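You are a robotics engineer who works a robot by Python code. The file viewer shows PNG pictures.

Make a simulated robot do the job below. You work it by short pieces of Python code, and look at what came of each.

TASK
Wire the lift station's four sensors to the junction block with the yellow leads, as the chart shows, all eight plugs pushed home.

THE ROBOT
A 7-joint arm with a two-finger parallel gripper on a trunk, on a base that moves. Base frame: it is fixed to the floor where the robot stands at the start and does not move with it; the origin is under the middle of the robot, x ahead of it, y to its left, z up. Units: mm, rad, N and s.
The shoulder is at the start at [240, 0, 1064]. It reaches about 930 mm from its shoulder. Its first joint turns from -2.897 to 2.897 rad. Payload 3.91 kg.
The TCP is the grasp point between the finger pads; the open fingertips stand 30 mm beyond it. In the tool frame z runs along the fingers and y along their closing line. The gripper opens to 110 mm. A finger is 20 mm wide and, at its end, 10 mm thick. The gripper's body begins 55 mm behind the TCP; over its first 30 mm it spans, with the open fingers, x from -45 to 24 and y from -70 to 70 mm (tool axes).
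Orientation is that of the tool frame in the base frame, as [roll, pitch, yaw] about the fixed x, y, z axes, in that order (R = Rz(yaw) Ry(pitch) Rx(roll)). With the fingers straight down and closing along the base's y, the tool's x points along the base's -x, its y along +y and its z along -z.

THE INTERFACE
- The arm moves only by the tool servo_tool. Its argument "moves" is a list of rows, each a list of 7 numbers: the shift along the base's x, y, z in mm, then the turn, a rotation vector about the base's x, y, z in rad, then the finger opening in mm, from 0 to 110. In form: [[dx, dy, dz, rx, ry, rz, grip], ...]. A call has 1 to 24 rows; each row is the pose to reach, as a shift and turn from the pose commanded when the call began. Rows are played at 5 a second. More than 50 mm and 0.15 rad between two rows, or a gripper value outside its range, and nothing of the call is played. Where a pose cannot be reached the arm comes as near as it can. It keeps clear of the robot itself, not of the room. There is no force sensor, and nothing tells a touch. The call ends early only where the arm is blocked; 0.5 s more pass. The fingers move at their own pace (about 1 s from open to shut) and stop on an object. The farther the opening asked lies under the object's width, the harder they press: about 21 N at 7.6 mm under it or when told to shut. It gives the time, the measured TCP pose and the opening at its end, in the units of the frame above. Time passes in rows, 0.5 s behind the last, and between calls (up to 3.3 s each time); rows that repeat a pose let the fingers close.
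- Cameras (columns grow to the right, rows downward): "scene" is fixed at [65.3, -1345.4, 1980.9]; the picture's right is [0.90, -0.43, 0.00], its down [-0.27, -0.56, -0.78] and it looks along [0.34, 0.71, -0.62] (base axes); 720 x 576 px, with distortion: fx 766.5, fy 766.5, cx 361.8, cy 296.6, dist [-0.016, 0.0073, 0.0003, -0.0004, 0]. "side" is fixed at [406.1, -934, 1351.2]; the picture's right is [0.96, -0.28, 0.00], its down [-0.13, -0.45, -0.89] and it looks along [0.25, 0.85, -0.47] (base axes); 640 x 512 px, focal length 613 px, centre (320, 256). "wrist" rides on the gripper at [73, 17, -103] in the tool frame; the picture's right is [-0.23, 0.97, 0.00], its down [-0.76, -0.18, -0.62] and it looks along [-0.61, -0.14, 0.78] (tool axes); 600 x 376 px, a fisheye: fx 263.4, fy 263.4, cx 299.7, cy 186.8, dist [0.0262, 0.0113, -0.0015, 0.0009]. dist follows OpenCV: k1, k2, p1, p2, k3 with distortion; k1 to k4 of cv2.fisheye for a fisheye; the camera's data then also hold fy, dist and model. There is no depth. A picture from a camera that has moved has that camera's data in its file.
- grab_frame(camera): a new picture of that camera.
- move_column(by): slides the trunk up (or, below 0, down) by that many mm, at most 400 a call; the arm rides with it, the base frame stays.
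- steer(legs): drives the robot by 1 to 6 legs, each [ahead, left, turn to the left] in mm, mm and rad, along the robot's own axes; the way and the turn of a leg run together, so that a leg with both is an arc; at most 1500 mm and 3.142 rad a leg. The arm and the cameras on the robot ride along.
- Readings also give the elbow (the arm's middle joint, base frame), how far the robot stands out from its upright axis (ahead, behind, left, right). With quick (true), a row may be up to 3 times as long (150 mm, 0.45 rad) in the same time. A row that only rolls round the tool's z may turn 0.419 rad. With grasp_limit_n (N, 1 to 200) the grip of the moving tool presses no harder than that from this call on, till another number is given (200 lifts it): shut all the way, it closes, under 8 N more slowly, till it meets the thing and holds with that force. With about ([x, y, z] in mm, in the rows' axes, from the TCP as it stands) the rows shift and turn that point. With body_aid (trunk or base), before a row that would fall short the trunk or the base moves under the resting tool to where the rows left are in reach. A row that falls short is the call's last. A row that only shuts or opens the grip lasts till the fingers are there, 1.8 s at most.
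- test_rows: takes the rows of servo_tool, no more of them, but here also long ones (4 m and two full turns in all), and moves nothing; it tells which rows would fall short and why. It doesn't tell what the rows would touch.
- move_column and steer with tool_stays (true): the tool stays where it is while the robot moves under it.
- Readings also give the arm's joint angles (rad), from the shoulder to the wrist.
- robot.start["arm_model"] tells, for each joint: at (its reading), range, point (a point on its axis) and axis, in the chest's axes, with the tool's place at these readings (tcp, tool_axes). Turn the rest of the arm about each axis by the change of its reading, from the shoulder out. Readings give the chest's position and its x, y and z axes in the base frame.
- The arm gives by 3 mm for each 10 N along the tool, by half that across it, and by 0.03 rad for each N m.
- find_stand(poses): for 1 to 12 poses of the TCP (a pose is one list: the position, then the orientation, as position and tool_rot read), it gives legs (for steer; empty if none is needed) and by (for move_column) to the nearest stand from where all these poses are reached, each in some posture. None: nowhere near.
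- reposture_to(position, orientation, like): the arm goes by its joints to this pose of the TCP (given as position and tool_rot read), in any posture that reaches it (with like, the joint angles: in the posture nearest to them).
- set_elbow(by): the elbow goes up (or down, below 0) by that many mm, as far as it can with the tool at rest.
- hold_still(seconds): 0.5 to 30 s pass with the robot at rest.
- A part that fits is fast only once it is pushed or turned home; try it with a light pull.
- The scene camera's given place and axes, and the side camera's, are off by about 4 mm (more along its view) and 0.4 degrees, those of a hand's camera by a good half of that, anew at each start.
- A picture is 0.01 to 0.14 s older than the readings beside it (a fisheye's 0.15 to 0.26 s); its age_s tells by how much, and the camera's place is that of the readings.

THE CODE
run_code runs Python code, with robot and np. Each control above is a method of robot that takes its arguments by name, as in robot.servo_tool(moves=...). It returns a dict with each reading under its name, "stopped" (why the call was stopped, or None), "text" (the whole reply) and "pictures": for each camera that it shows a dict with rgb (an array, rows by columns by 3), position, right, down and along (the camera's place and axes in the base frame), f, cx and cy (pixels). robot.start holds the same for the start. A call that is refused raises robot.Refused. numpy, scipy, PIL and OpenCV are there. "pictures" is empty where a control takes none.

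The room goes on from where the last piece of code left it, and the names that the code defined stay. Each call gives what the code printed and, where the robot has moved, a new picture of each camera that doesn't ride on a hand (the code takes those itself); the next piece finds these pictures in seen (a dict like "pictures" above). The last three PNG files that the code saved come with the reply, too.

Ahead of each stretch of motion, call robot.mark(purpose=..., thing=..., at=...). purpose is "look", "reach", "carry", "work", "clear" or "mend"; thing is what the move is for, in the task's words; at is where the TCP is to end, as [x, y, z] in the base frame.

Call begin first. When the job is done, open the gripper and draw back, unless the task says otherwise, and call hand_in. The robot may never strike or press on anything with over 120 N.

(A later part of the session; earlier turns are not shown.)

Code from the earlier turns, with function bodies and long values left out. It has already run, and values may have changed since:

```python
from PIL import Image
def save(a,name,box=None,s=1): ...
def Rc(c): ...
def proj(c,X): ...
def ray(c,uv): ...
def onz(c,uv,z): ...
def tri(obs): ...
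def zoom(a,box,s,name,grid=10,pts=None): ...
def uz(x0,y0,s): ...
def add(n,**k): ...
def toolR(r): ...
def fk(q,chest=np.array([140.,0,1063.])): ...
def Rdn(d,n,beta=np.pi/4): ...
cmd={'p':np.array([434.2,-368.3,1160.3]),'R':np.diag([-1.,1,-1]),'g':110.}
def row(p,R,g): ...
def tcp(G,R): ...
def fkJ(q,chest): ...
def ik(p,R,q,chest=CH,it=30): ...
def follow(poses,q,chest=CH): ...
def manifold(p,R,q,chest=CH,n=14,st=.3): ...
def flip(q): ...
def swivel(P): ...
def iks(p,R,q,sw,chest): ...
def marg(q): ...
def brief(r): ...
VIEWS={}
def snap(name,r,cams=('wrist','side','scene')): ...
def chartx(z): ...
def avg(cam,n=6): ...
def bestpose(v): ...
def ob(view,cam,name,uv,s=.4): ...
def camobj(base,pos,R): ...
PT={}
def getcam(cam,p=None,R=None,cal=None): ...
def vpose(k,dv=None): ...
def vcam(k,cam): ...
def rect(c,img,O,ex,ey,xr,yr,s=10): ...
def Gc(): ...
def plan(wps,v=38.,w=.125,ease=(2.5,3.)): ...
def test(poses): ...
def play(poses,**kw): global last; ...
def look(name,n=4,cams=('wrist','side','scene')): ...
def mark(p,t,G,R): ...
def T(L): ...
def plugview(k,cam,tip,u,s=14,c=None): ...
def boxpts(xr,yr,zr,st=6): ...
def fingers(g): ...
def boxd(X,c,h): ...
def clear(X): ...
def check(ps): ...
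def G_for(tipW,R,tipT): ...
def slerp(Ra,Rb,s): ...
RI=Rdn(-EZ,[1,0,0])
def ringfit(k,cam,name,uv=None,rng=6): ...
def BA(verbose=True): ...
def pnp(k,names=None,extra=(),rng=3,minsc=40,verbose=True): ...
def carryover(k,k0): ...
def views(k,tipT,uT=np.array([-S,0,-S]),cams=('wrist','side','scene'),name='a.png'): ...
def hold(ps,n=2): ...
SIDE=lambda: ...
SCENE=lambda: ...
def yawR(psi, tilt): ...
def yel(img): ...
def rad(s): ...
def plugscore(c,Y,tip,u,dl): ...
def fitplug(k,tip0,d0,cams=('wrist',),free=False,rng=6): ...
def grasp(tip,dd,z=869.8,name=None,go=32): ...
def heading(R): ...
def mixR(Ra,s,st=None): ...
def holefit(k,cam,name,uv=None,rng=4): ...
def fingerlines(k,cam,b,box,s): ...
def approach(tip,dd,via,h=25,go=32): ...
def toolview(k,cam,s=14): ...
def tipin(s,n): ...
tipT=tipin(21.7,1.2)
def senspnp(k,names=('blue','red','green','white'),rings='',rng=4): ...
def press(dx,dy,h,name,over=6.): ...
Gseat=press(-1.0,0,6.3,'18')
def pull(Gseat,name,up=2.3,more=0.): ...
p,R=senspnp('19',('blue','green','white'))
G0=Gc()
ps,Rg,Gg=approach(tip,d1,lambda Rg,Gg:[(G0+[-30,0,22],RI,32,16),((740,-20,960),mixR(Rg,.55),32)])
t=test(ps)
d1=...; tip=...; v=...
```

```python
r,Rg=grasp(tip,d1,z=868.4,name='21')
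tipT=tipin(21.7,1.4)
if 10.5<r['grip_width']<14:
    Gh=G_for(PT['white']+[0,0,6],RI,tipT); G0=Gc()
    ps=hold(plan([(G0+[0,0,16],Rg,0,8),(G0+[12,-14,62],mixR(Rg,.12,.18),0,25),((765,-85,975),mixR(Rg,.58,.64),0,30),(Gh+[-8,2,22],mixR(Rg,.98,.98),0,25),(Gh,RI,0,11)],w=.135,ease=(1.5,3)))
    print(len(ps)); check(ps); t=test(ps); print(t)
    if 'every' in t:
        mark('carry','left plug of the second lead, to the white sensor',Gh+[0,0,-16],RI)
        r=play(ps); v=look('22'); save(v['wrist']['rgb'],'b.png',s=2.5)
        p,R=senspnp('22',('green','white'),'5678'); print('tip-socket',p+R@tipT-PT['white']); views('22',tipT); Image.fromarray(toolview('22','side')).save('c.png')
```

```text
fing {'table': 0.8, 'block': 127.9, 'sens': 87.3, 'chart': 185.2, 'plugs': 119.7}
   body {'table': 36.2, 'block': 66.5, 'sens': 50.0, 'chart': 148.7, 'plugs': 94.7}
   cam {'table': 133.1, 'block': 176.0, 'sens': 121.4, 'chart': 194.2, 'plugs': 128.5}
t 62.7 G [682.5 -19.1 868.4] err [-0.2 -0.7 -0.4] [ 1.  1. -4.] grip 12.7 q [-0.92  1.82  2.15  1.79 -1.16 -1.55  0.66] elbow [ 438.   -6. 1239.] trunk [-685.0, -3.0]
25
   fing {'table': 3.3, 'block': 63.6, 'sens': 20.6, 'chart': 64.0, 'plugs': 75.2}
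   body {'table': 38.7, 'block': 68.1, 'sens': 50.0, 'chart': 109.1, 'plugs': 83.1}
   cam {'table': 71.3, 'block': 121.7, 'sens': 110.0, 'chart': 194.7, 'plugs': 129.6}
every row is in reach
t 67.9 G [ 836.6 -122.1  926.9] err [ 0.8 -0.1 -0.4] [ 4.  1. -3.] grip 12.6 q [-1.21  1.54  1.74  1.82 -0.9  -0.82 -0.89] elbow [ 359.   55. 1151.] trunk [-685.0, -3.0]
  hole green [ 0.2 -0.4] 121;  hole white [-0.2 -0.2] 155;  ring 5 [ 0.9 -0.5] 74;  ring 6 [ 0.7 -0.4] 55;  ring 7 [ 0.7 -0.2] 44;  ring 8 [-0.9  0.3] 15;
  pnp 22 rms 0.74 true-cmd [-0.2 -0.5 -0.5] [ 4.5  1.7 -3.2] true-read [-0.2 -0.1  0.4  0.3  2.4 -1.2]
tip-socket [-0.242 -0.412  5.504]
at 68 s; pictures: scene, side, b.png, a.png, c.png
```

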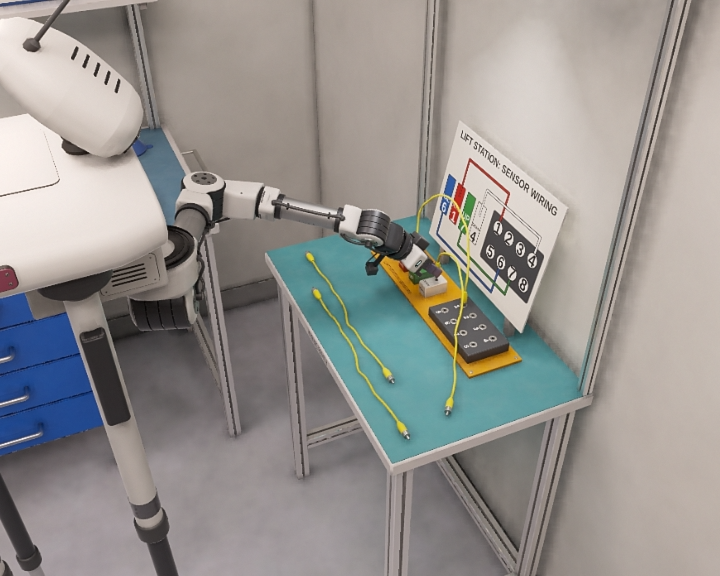

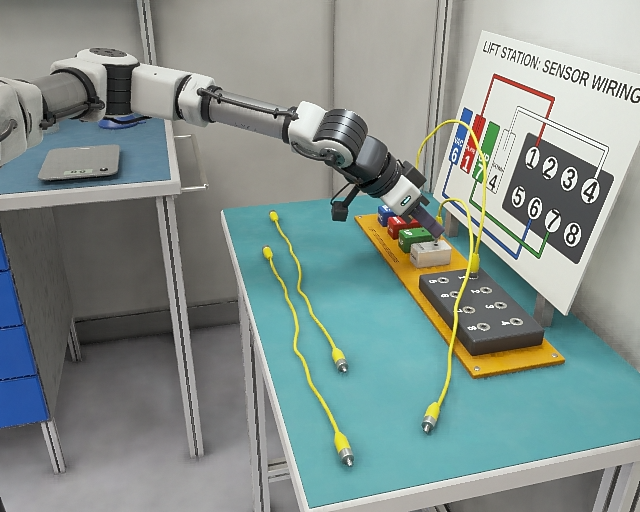

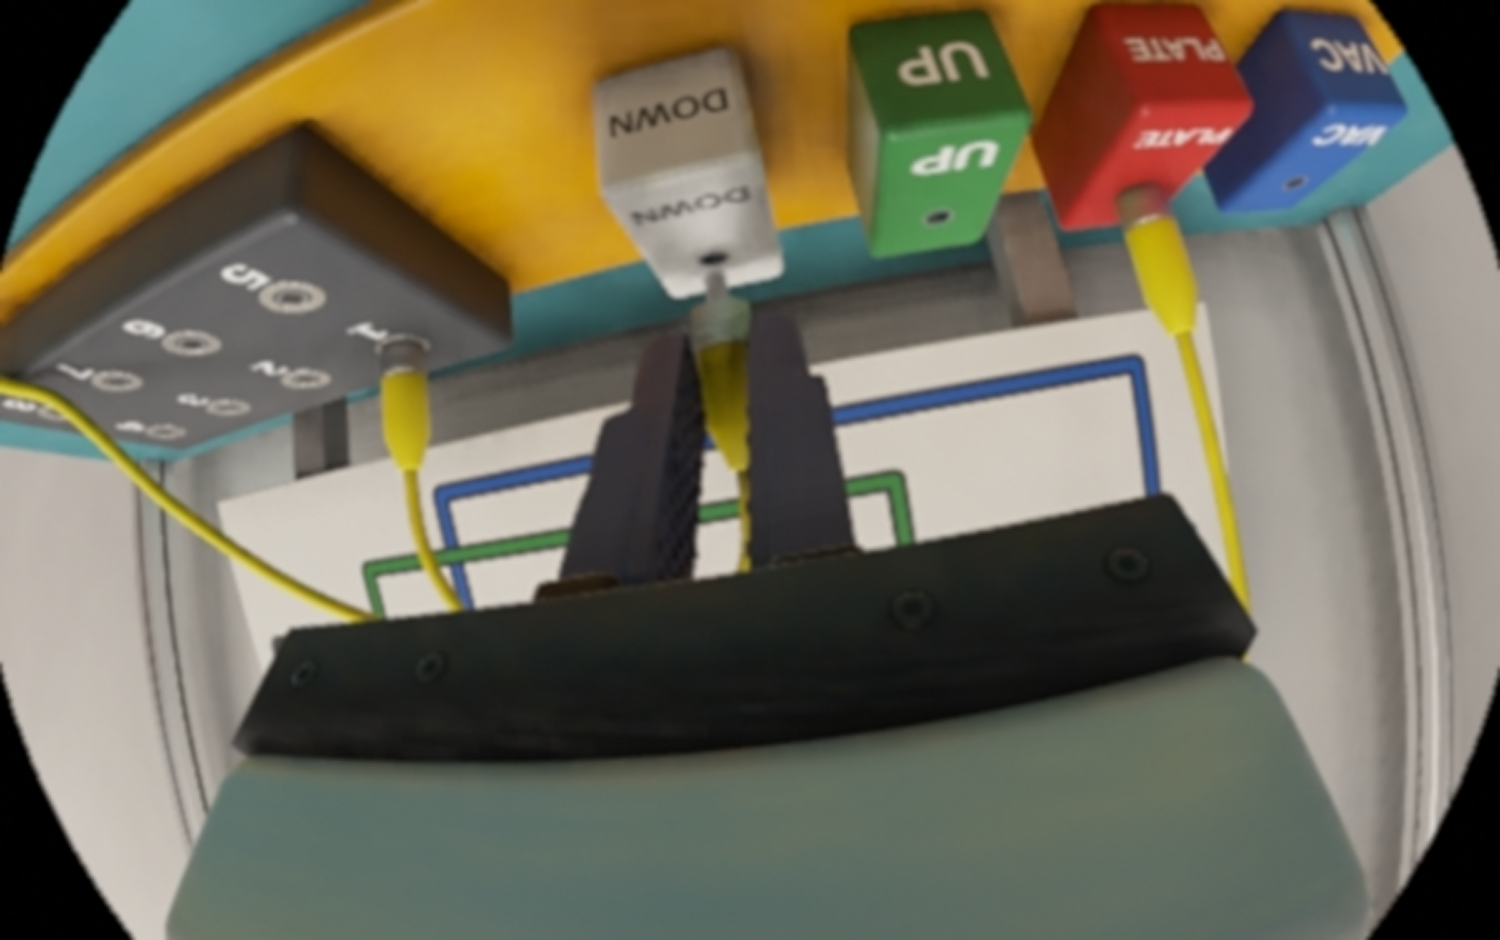

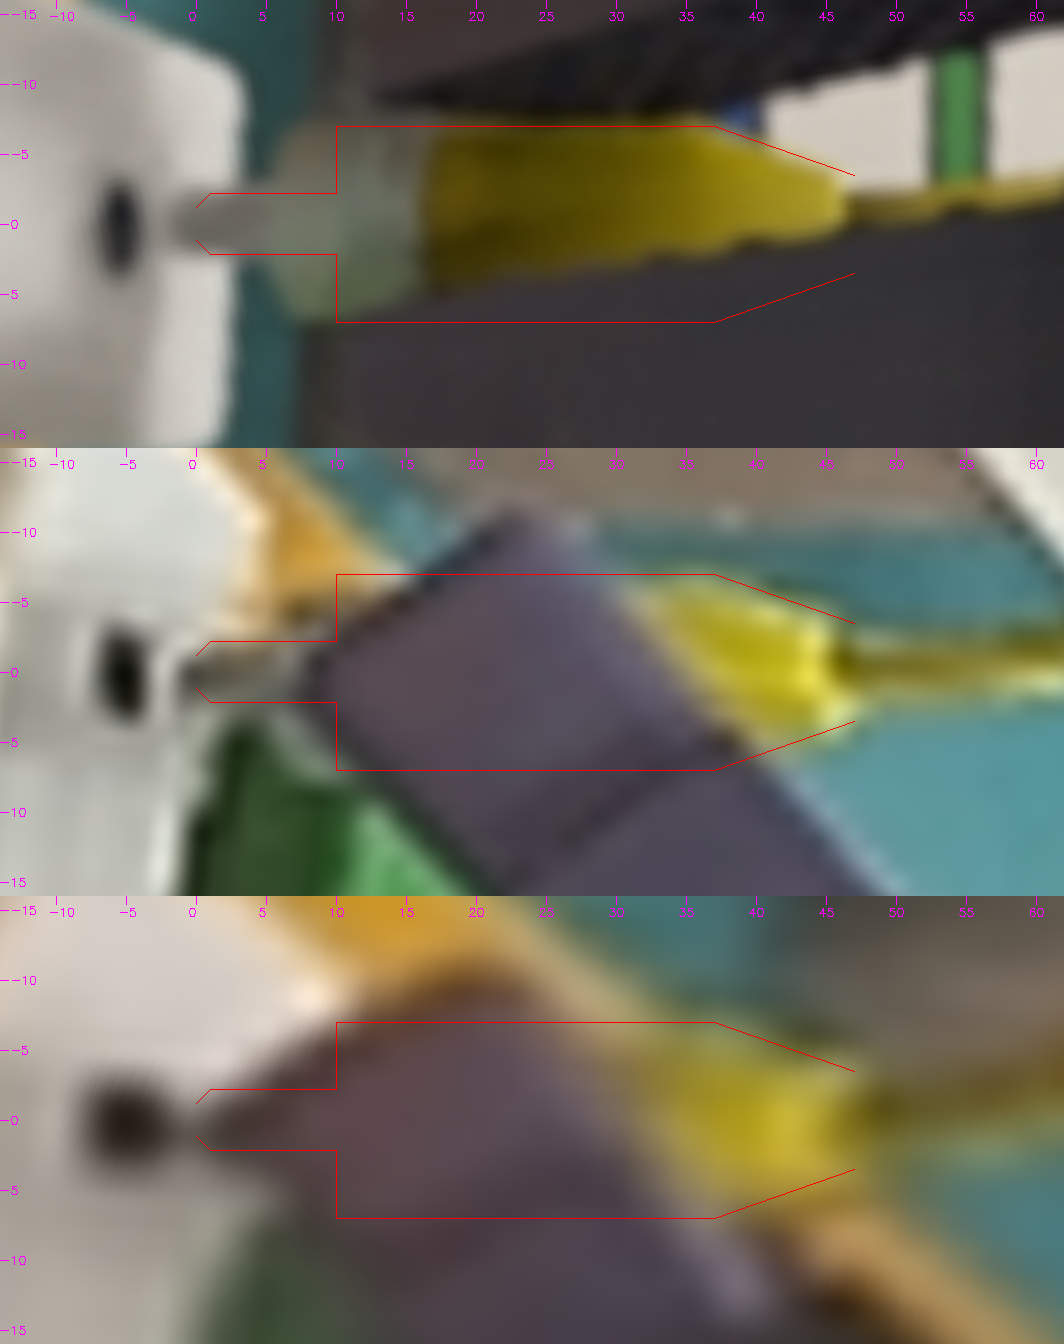

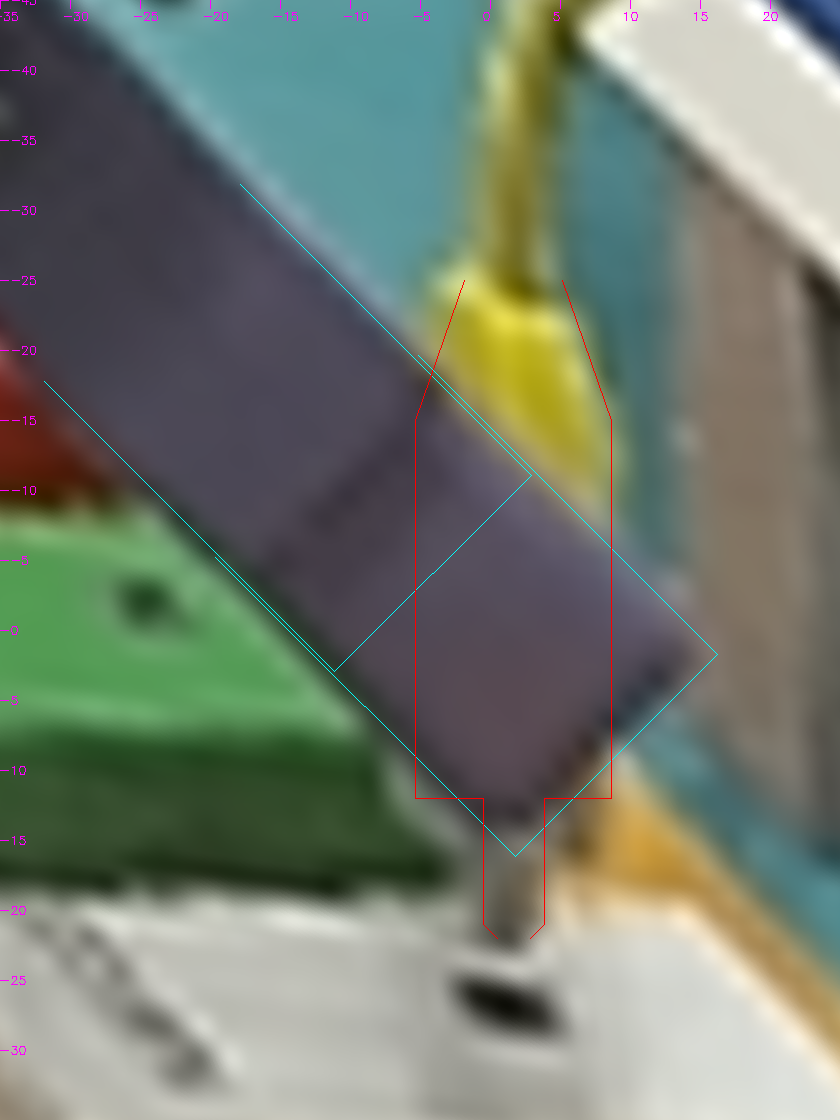

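```python
def seat(dx,dy,h,name,over=8.,up=2.5):
    G0=Gc(); R=cmd['R']; Gs=G0+[dx,dy,-h-9.7]
    ps=plan([(G0+[dx,dy,-max(h-1.5,1)],R,0,3.5),(G0+[dx,dy,-h-4],R,0,3.2),(Gs+[.4,0,-over],R,0,4)],ease=(1,1.5))
    ps=hold(ps,2); Ga=Gs+[.4,0,-over]; G1=Gs+[0,0,up]
    ps+=[(tcp(Ga+(G1-Ga)*s,R),R,0) for s in(.4,.75,.95,1,1,1)]
    r=play(ps); return look(name)
tipT=tipin(23.7,1.4)
mark('work','left plug of the second lead, into the white sensor',Gc()+[0,.4,-13.2],RI)
v=seat(0,.4,3.5,'23')
p,R=senspnp('23',('green',),'567'); print('tip-socket',p+R@tipT-PT['white'],'pb-cmd',v['pb']-cmd['p']); views('23',tipT)
Image.fromarray(np.hstack([zoom(VIEWS[k]['wrist']['rgb'],(250,95,330,215),6,None) for k in('21','22','23')])).save('b.png')
b1=zoom(v['side']['rgb'],(400,340,490,440),9,None); b2=zoom(v['scene']['rgb'],(425,350,485,425),12,None)
Image.fromarray(np.hstack([b1,b2])).save('c.png')
```

```text
t 71.0 G [ 836.6 -121.7  916.2] err [ 0.9 -0.6 -3. ] [ 5.  7. -2.] grip 12.6 q [-1.2   1.52  1.76  1.8  -0.89 -0.81 -0.9 ] elbow [ 358.   54. 1148.] trunk [-685.0, -3.0]
  hole green [0.1 0.1] 95;  ring 5 [-0.2  0.4] 61;  ring 6 [-0.5  0.4] 45;  ring 7 [-0.1  0.3] 37;
  pnp 23 rms 0.22 true-cmd [ 0.5 -0.9 -4.1] [5.5 6.6 1.1] true-read [ 0.  -0.2 -0.2  1.9 -0.6  3. ]
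tip-socket [  0.155  -0.19  -10.946] pb-cmd [ 0.443 -0.657 -3.942]
at 71 s; pictures: scene, side, a.png, b.png, c.png
```

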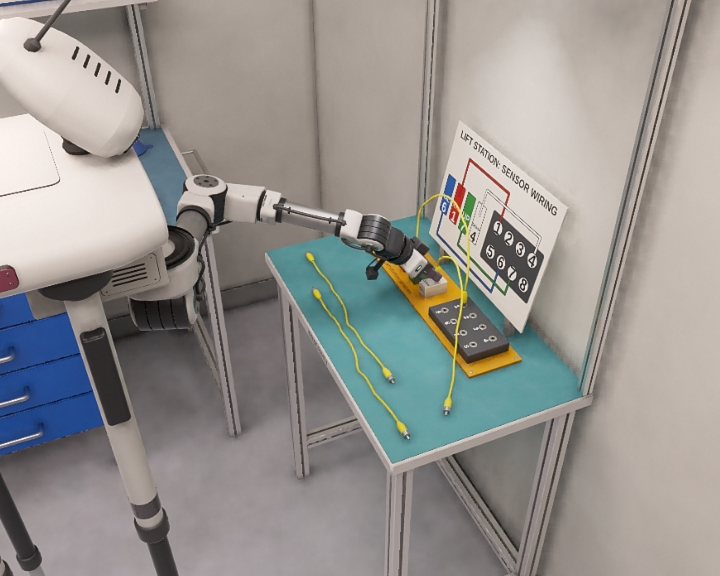

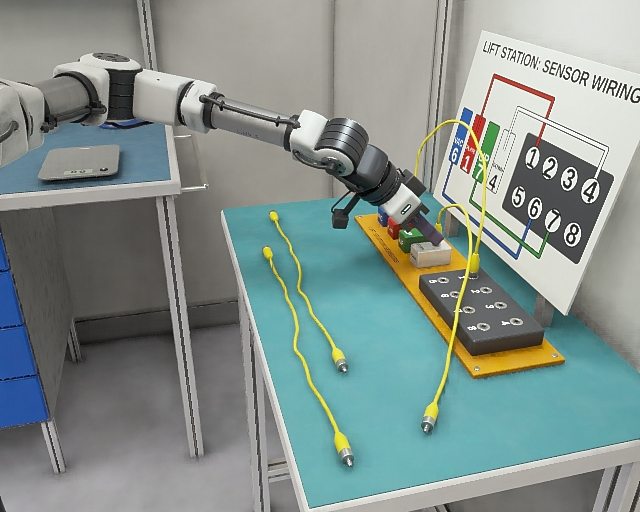

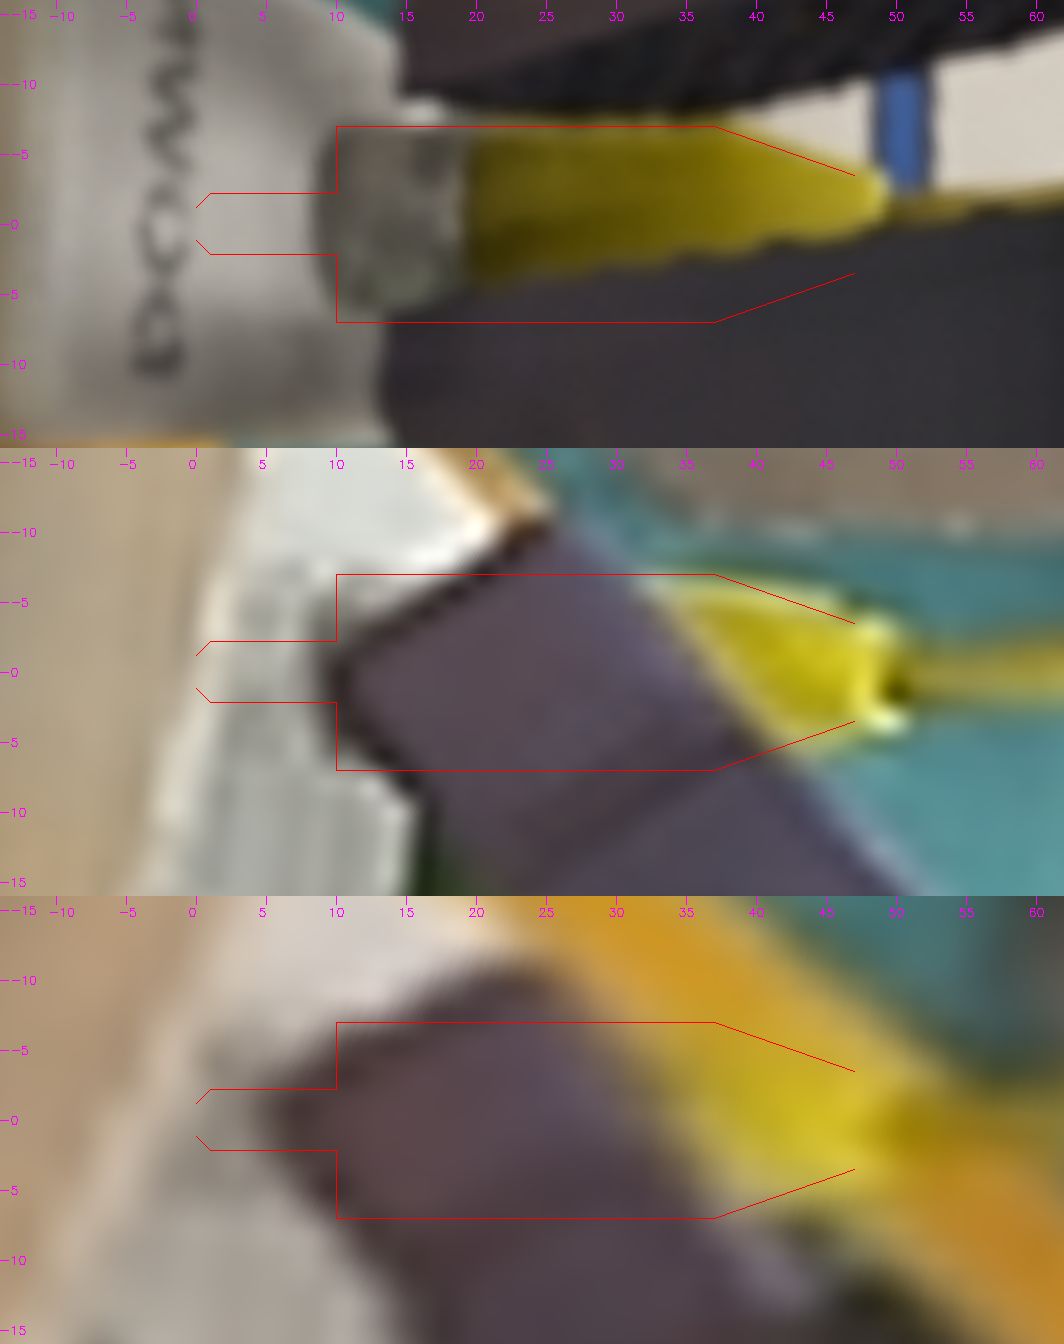

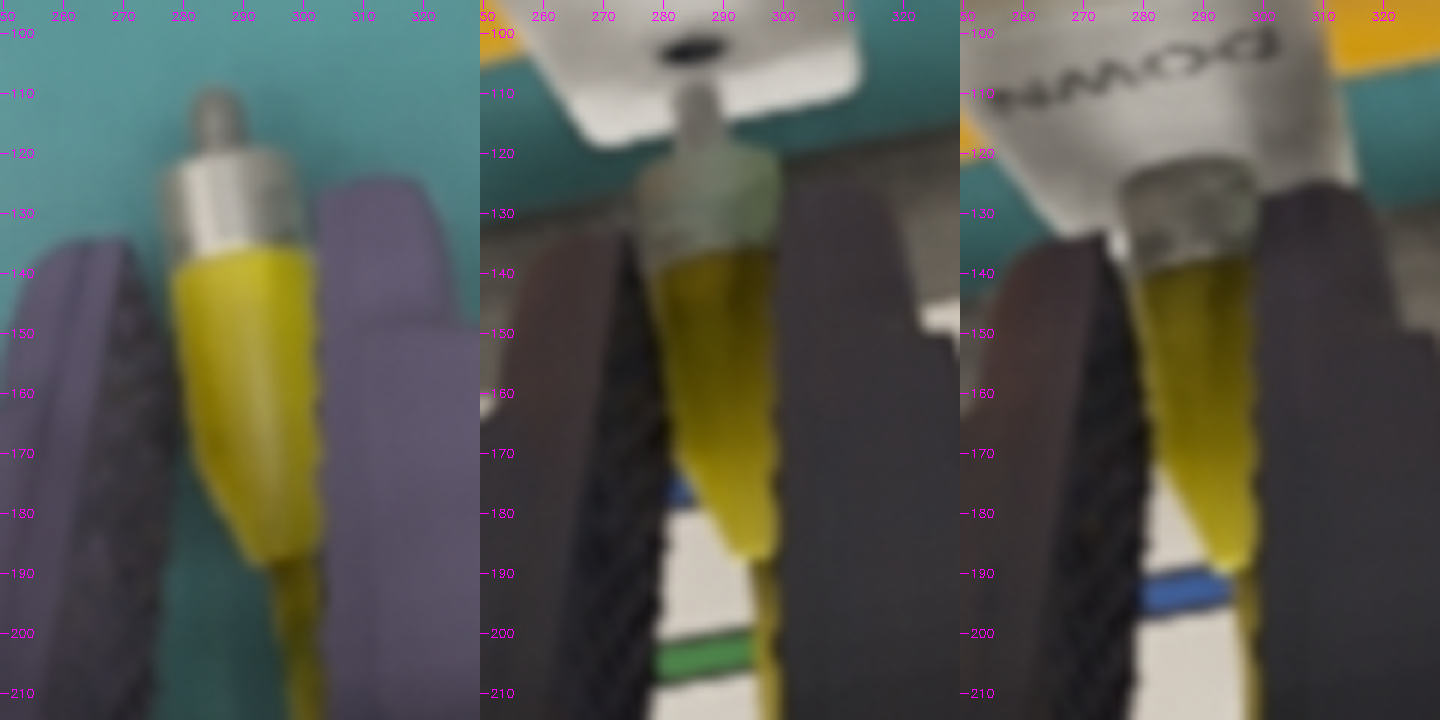

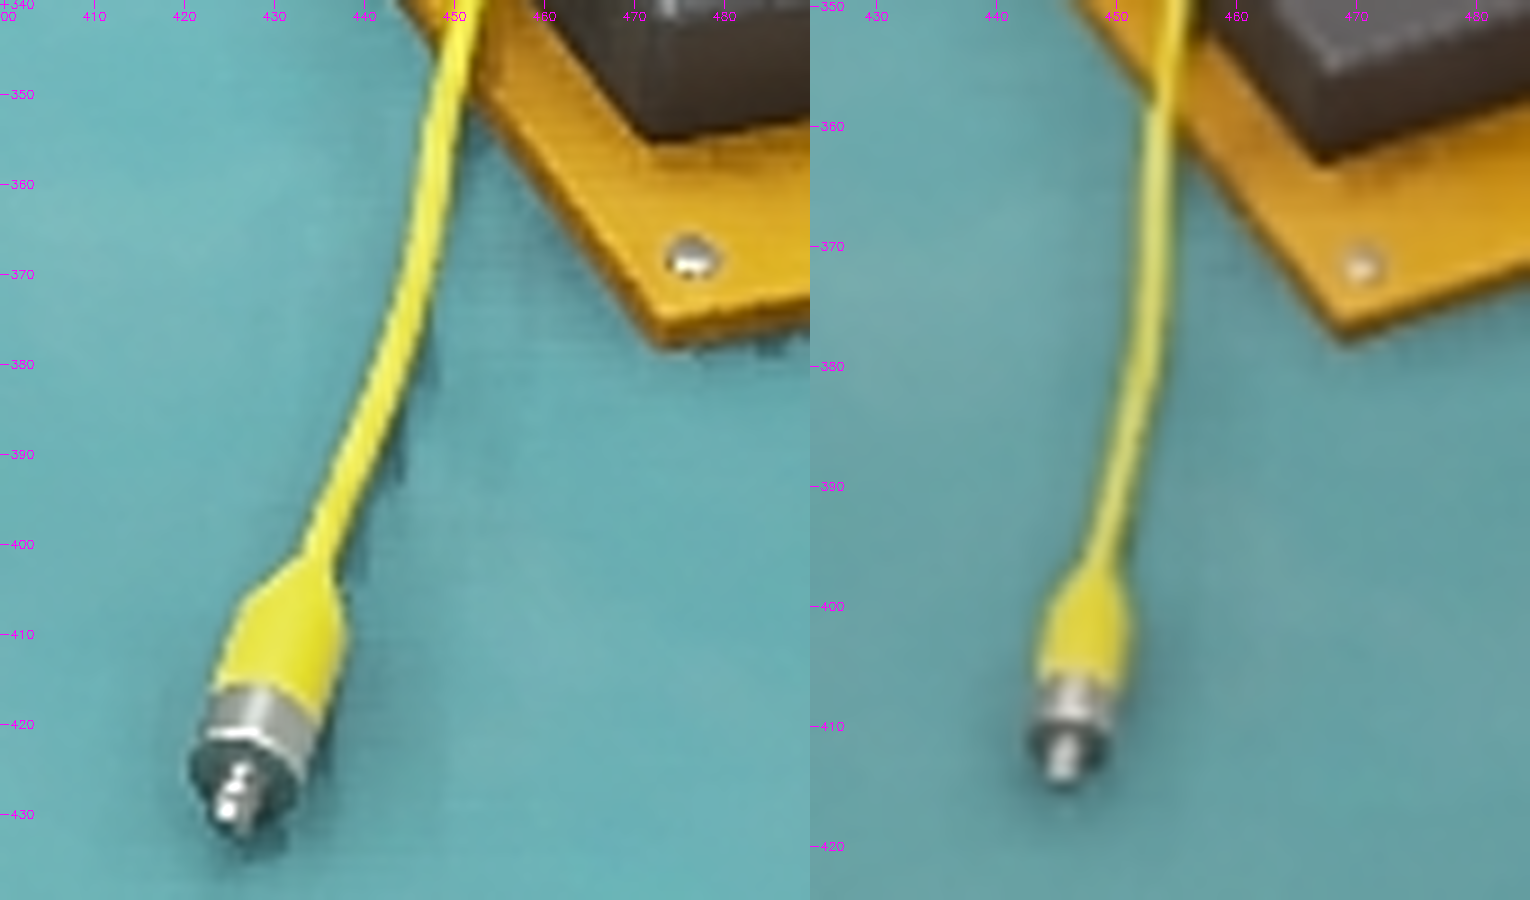

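```python
STAND=['1','red','white']
q=uz(400,340,9); t0_=onz(SIDE(),q(231,820),868); t1_=onz(SIDE(),q(318,565),868); d=(t0_-t1_)/np.linalg.norm(t0_-t1_); print(t0_,t1_)
tip,d1=fitplug('23',t0_,d,('side','scene'))
def hoverfit(name,tip,d1):
    v=look(name); v['pb'][:2]=cmd['p'][:2]*.7+v['pb'][:2]*.3
    tip,d1=fitplug(name,tip,d1)
    Image.fromarray(np.vstack([plugview(name,c,tip,-d1) for c in('wrist','side')])).save('a.png'); save(v['wrist']['rgb'],'b.png',s=2)
    return tip,d1
G0=Gc()
W=lambda Rg,Gg:[(G0+[-30,0,22],RI,32,16),((750,-175,975),mixR(Rg,.9,.8),32),((700,-370,975),mixR(Rg,.3,.3),32)]
ps,Rg,Gg=approach(tip,d1,W); print(len(ps)); check(ps); t=test(ps); print(t); check([(tcp(Gg,Rg),Rg,32)])
if 'every' in t:
    mark('clear','left plug of the second lead',G0+[-30,0,22],RI)
    r=play([(cmd['p'],cmd['R'],32)])
    mark('reach','right plug of the second yellow lead',Gg,Rg)
    r=play(ps); tip,d1=hoverfit('24',tip,d1)
```

```text
[ 657.389 -478.575  868.   ] [ 687.684 -439.545  868.   ]
plug tip [ 656.5 -479.2  868. ] heading -127.3 pitch 0.0 score 46
23
   fing {'table': 27.2, 'block': 51.9, 'sens': 12.4, 'chart': 65.0, 'plugs': 8.5}
   body {'table': 62.6, 'block': 47.3, 'sens': 76.0, 'chart': 85.3, 'plugs': 70.1}
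   cam {'table': 63.1, 'block': 119.1, 'sens': 107.8, 'chart': 201.6, 'plugs': 124.0}
every row is in reach
   fing {'table': 2.2, 'block': 72.4, 'sens': 278.4, 'chart': 158.5, 'plugs': 223.7}
   body {'table': 37.6, 'block': 33.1, 'sens': 183.7, 'chart': 83.1, 'plugs': 120.2}
   cam {'table': 134.5, 'block': 142.3, 'sens': 299.8, 'chart': 205.0, 'plugs': 239.2}
t 71.9 G [ 836.6 -121.7  916.2] err [ 0.3 -1.  -0.6] [-0. -2. -4.] grip 32.5 q [-1.2   1.52  1.76  1.81 -0.89 -0.8  -0.9 ] elbow [ 360.   54. 1147.] trunk [-685.0, -3.0]
t 76.5 G [ 672.3 -458.5  894.8] err [-0.2  0.  -1.3] [0. 3. 2.] grip 32.5 q [-0.64  1.36  1.62  1.45 -2.15 -1.4  -1.64] elbow [ 503.  -88. 1093.] trunk [-685.0, -3.0]
plug tip [ 657.5 -476.6  868. ] heading -127.6 pitch 0.0 score 102
at 77 s; pictures: scene, side, a.png, b.png
```

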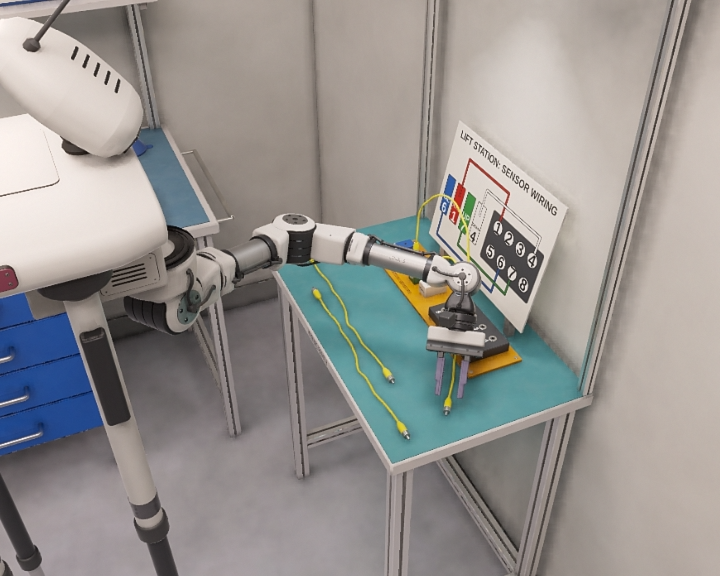

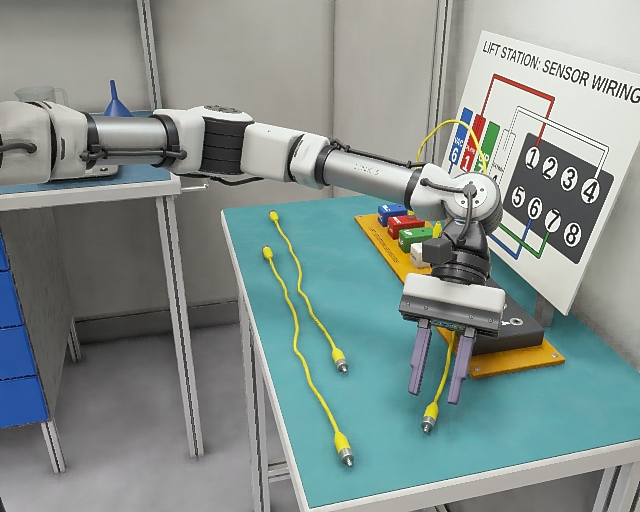

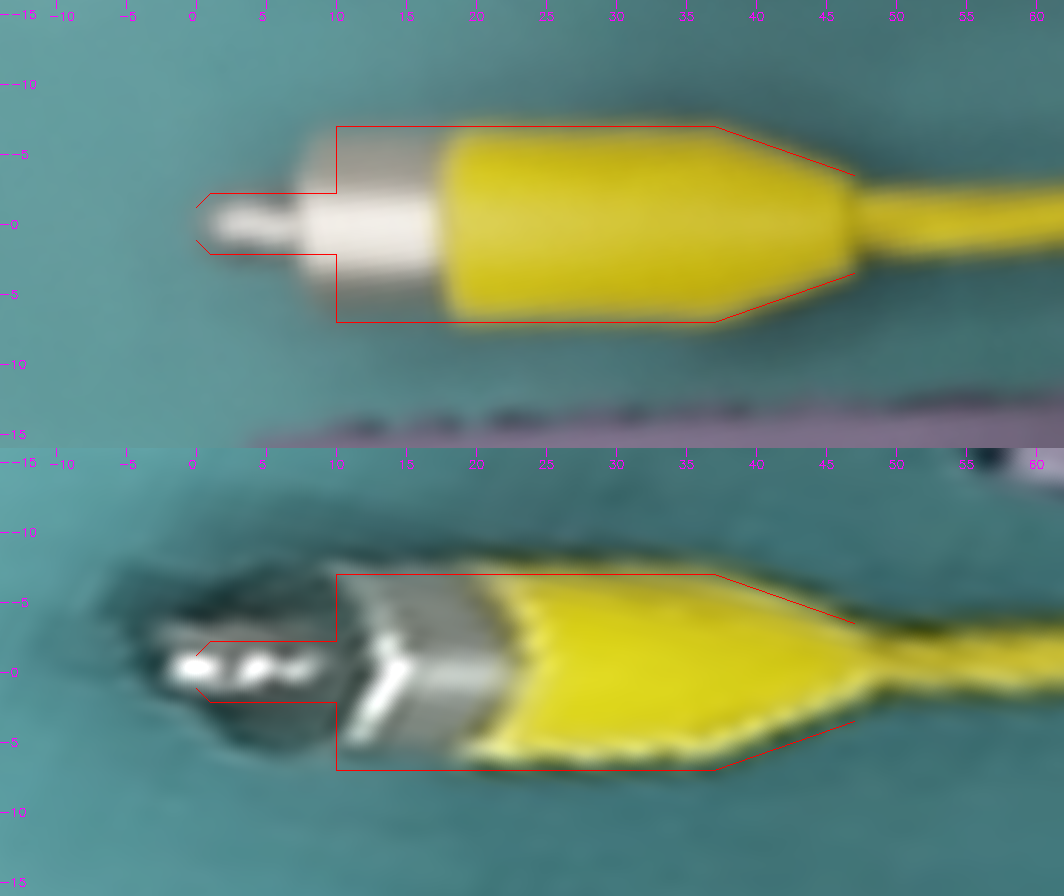

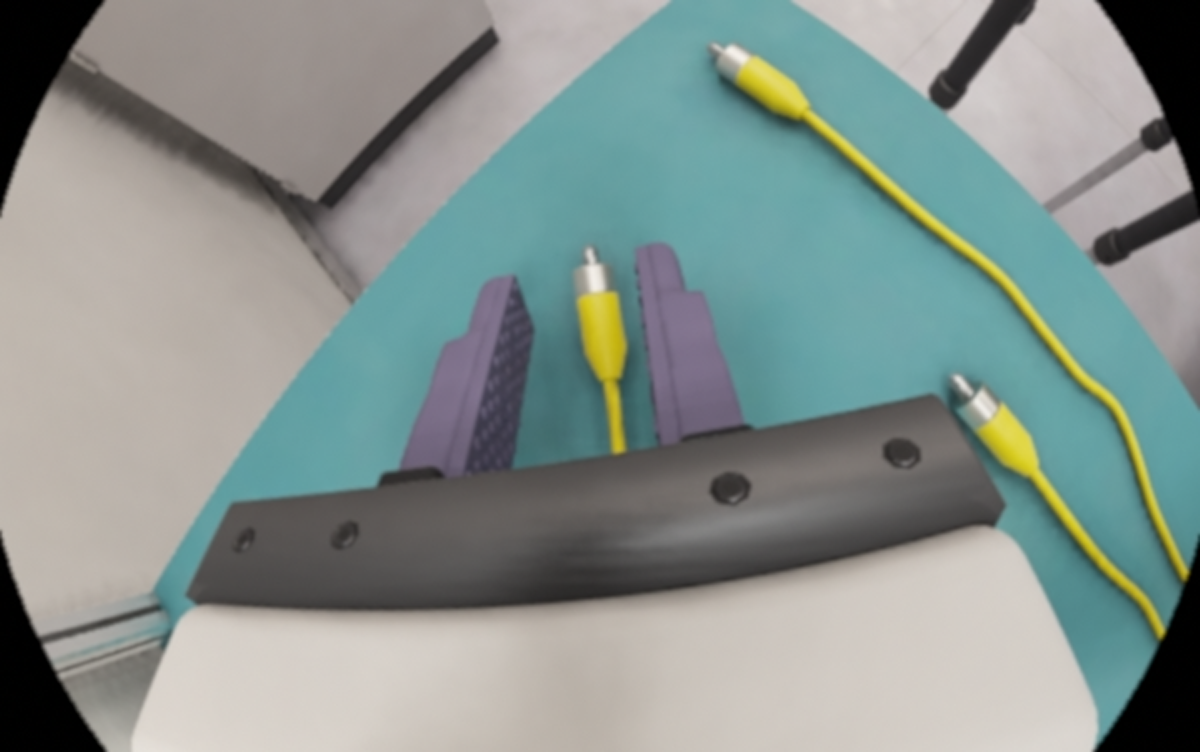

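```python
r,Rg=grasp(tip,d1,z=868.6,name='25')
tipT=tipin(22,1.4)
if 10.5<r['grip_width']<14:
    Gh=G_for(PT['4']+[0,0,6],RI,tipT); G0=Gc()
    ps=hold(plan([(G0+[0,0,14],Rg,0,7),(G0+[8,9,66],mixR(Rg,.15,.18),0,27),((738,-418,1008),mixR(Rg,.6,.62),0,32),(Gh+[-24,-14,58],mixR(Rg,.93,.93),0,32),(Gh+[-2,-1,16],RI,0,22),(Gh,RI,0,11)],w=.125,ease=(1.5,3)))
    print(len(ps)); check(ps); t=test(ps); print(t)
    if 'every' in t:
        mark('carry','right plug of the second lead, to socket 4',Gh+[0,0,-16],RI)
        r=play(ps); v=look('26'); save(v['wrist']['rgb'],'b.png',s=2.5)
        p,R=pnp('26','2345678'); print('tip-socket',p+R@tipT-PT['4']); views('26',tipT); Image.fromarray(toolview('26','side')).save('c.png')
```

```text
fing {'table': 1.0, 'block': 69.6, 'sens': 275.5, 'chart': 157.1, 'plugs': 219.8}
   body {'table': 36.4, 'block': 30.6, 'sens': 181.0, 'chart': 81.2, 'plugs': 117.5}
   cam {'table': 133.3, 'block': 139.8, 'sens': 296.7, 'chart': 203.5, 'plugs': 236.3}
t 78.6 G [ 670.3 -459.9  868.6] err [-0.6  1.3 -0.8] [ 0.  5. -3.] grip 12.6 q [-0.63  1.32  1.64  1.43 -2.12 -1.4  -1.61] elbow [ 503.  -94. 1077.] trunk [-685.0, -3.0]
23
   fing {'table': 2.7, 'block': 20.9, 'sens': 190.7, 'chart': 47.9, 'plugs': 97.2}
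   body {'table': 38.0, 'block': 31.8, 'sens': 159.4, 'chart': 81.5, 'plugs': 91.1}
   cam {'table': 65.5, 'block': 82.2, 'sens': 195.3, 'chart': 184.2, 'plugs': 147.1}
every row is in reach
t 83.3 G [ 845.  -349.1  921.1] err [-0.2 -0.5 -0.8] [ 0. -3.  1.] grip 12.5 q [-0.7   1.73  1.92  1.84 -0.77 -0.98 -1.52] elbow [ 494.  -66. 1214.] trunk [-685.0, -3.0]
  ring 2 [ 0.4 -0.6] 67;  ring 3 [ 0.2 -0.5] 81;  ring 4 [ 0.1 -0.6] 94;  ring 5 [ 0.9 -0.5] 96;  ring 6 [ 0.6 -0.7] 115;  ring 7 [ 0.4 -1.1] 124;  ring 8 [ 0.2 -1.2] 105;
  pnp 26 rms 0.46 true-cmd [ 0.8 -0.1 -0.7] [-0.2 -4.4  2.3] true-read [ 0.6 -0.1  0.2 -1.5  0.5  0.8]
tip-socket [ 0.972 -0.051  5.437]
at 83 s; pictures: scene, side, b.png, a.png, c.png
```

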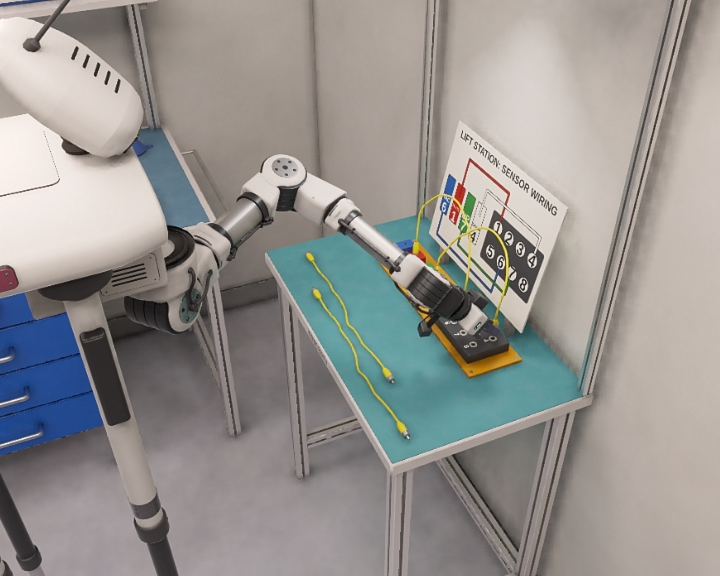

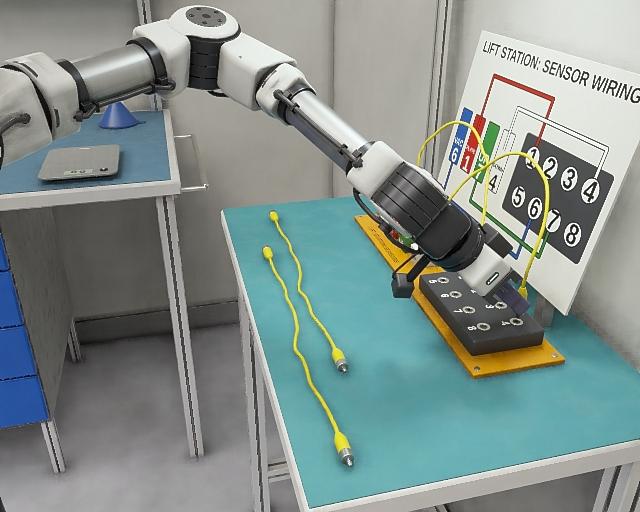

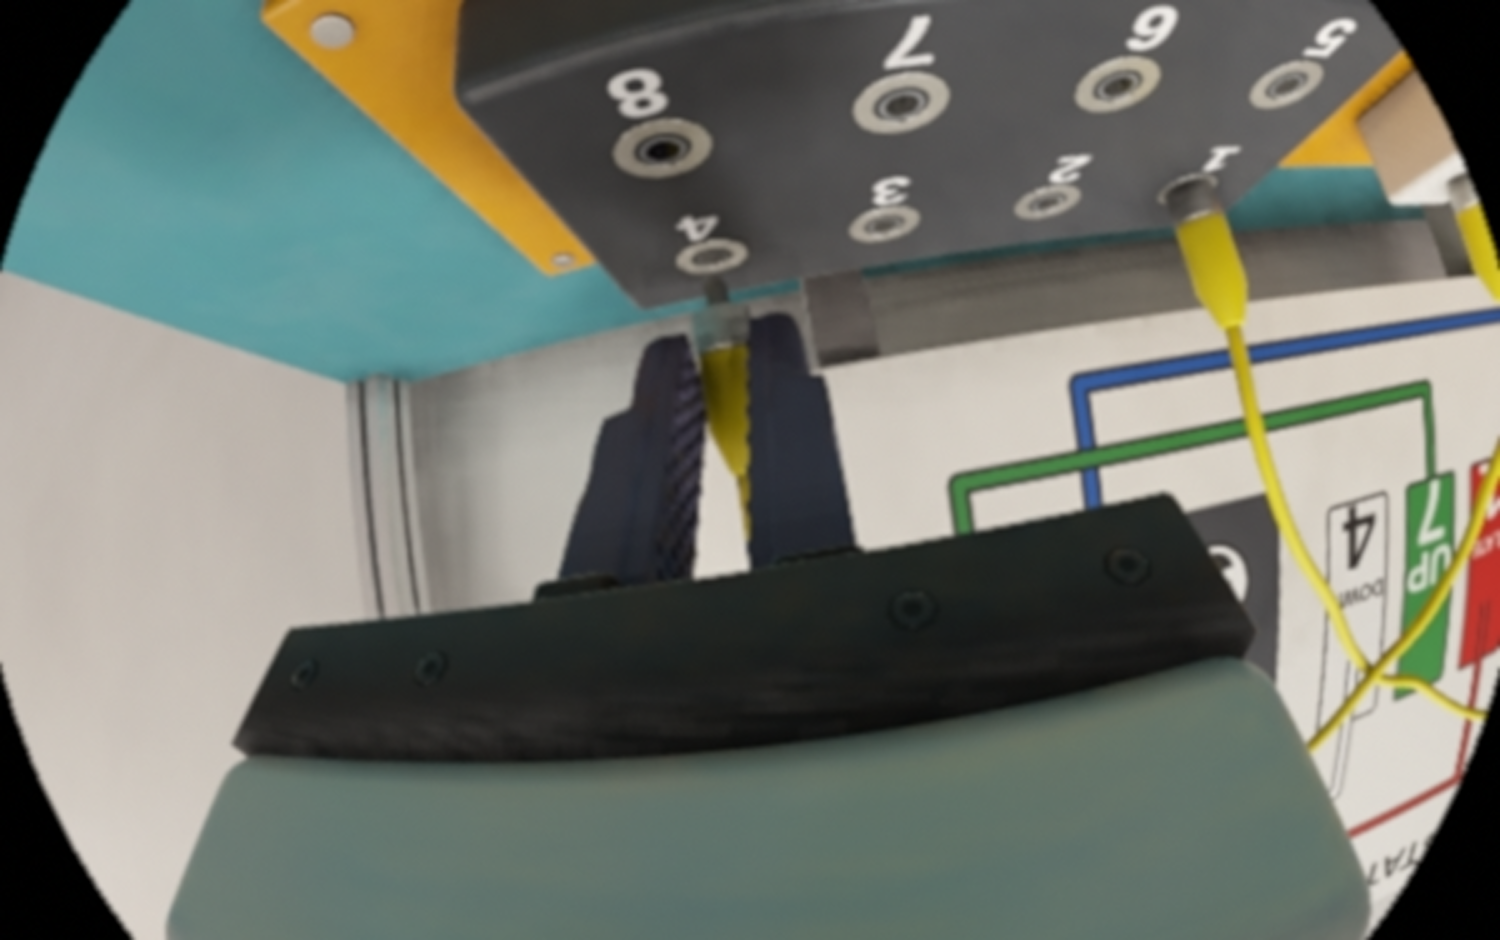

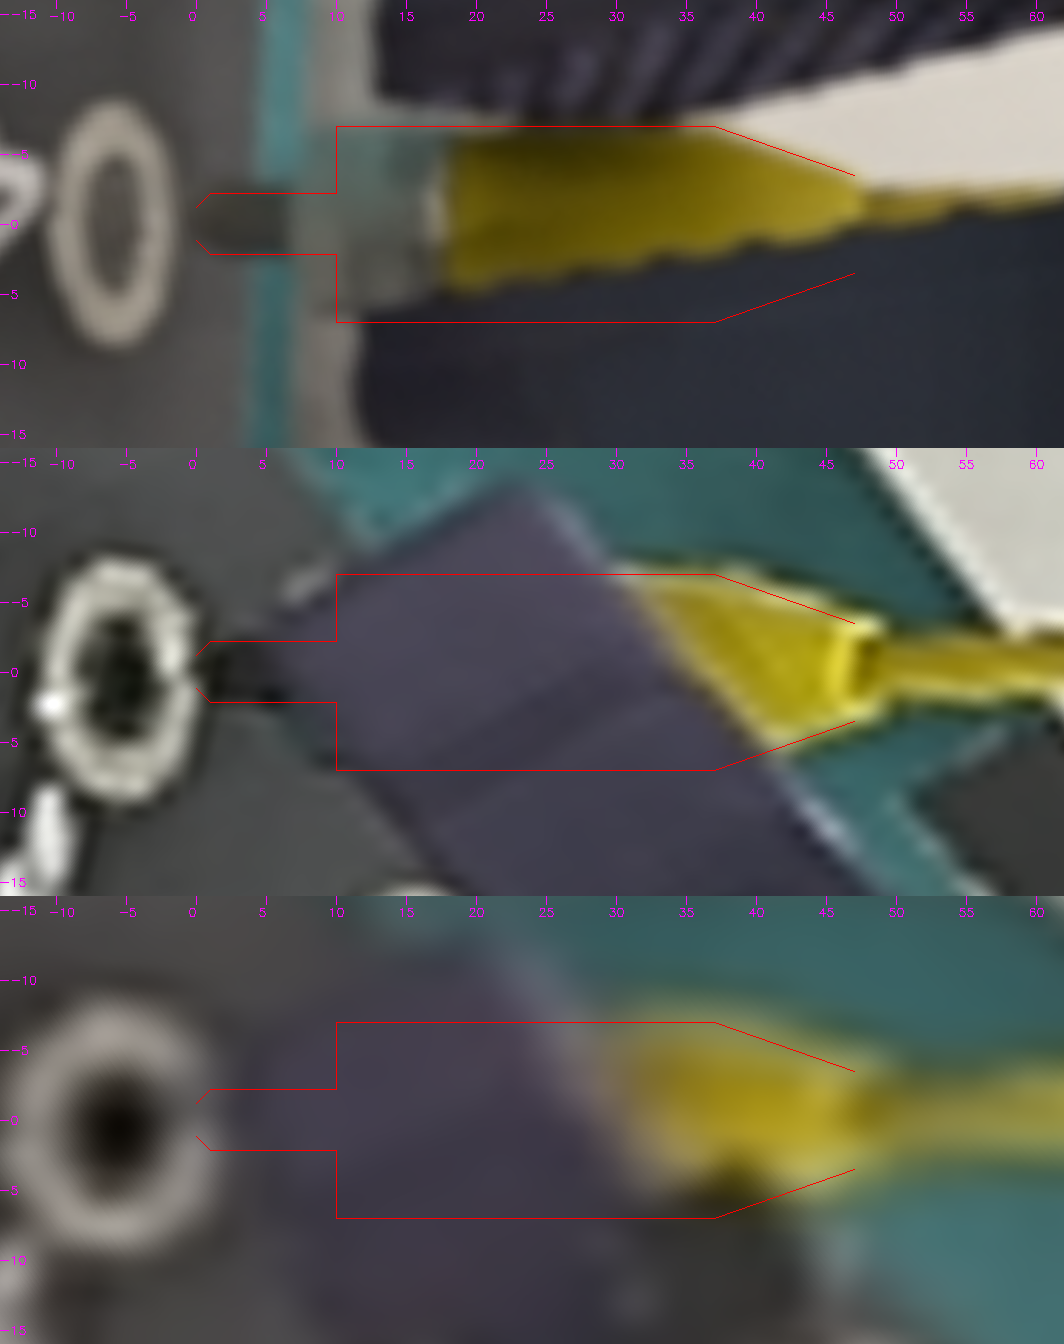

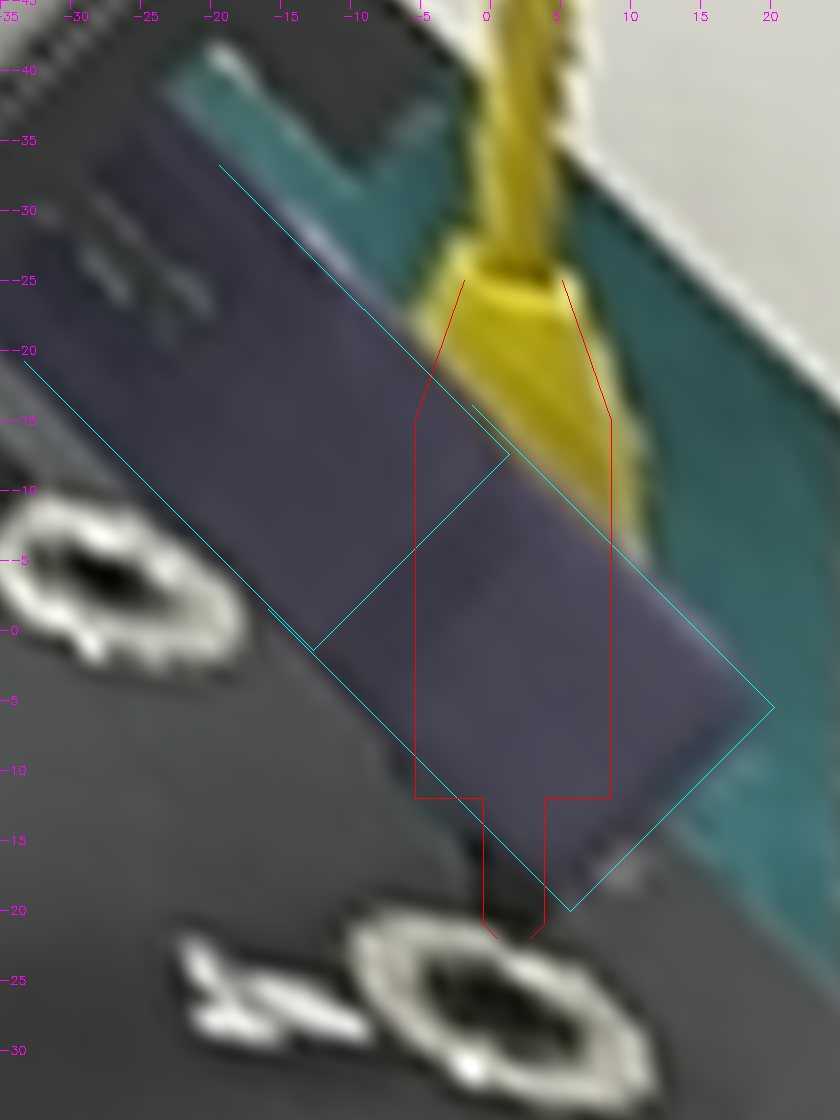

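```python
mark('work','right plug of the second lead, into socket 4',Gc()+[-.7,0,-15.1],RI)
v=seat(-.7,0,5.4,'27',over=7.5,up=2.)
p,R=pnp('27','235678'); print('tip-socket',p+R@tipT-PT['4'],'pb-cmd',v['pb']-cmd['p']); views('27',tipT)
Image.fromarray(np.hstack([zoom(VIEWS[k]['wrist']['rgb'],(250,95,330,215),6,None) for k in('9','26','27')])).save('b.png')
```

```text
t 86.4 G [ 844.3 -349.1  908. ] err [ 0.4 -0.2 -1.6] [0. 3. 2.] grip 12.5 q [-0.7   1.7   1.92  1.83 -0.74 -0.99 -1.52] elbow [ 496.  -66. 1204.] trunk [-685.0, -3.0]
  ring 2 [ 0.1 -1. ] 47;  ring 3 [-0.4 -0.8] 58;  ring 5 [-0.3 -0.7] 75;  ring 6 [-0.7 -0.9] 97;  ring 7 [-0.6 -0.8] 114;  ring 8 [-1.2 -0.8] 93;
  pnp 27 rms 0.94 true-cmd [ 0.4  0.  -2.2] [-1.3 -1.1  0.4] true-read [ 0.1  0.3  0.4 -1.  -2.7 -2.1]
tip-socket [-0.273 -0.034 -9.233] pb-cmd [ 0.296 -0.276 -2.596]
at 86 s; pictures: scene, side, a.png, b.png
```

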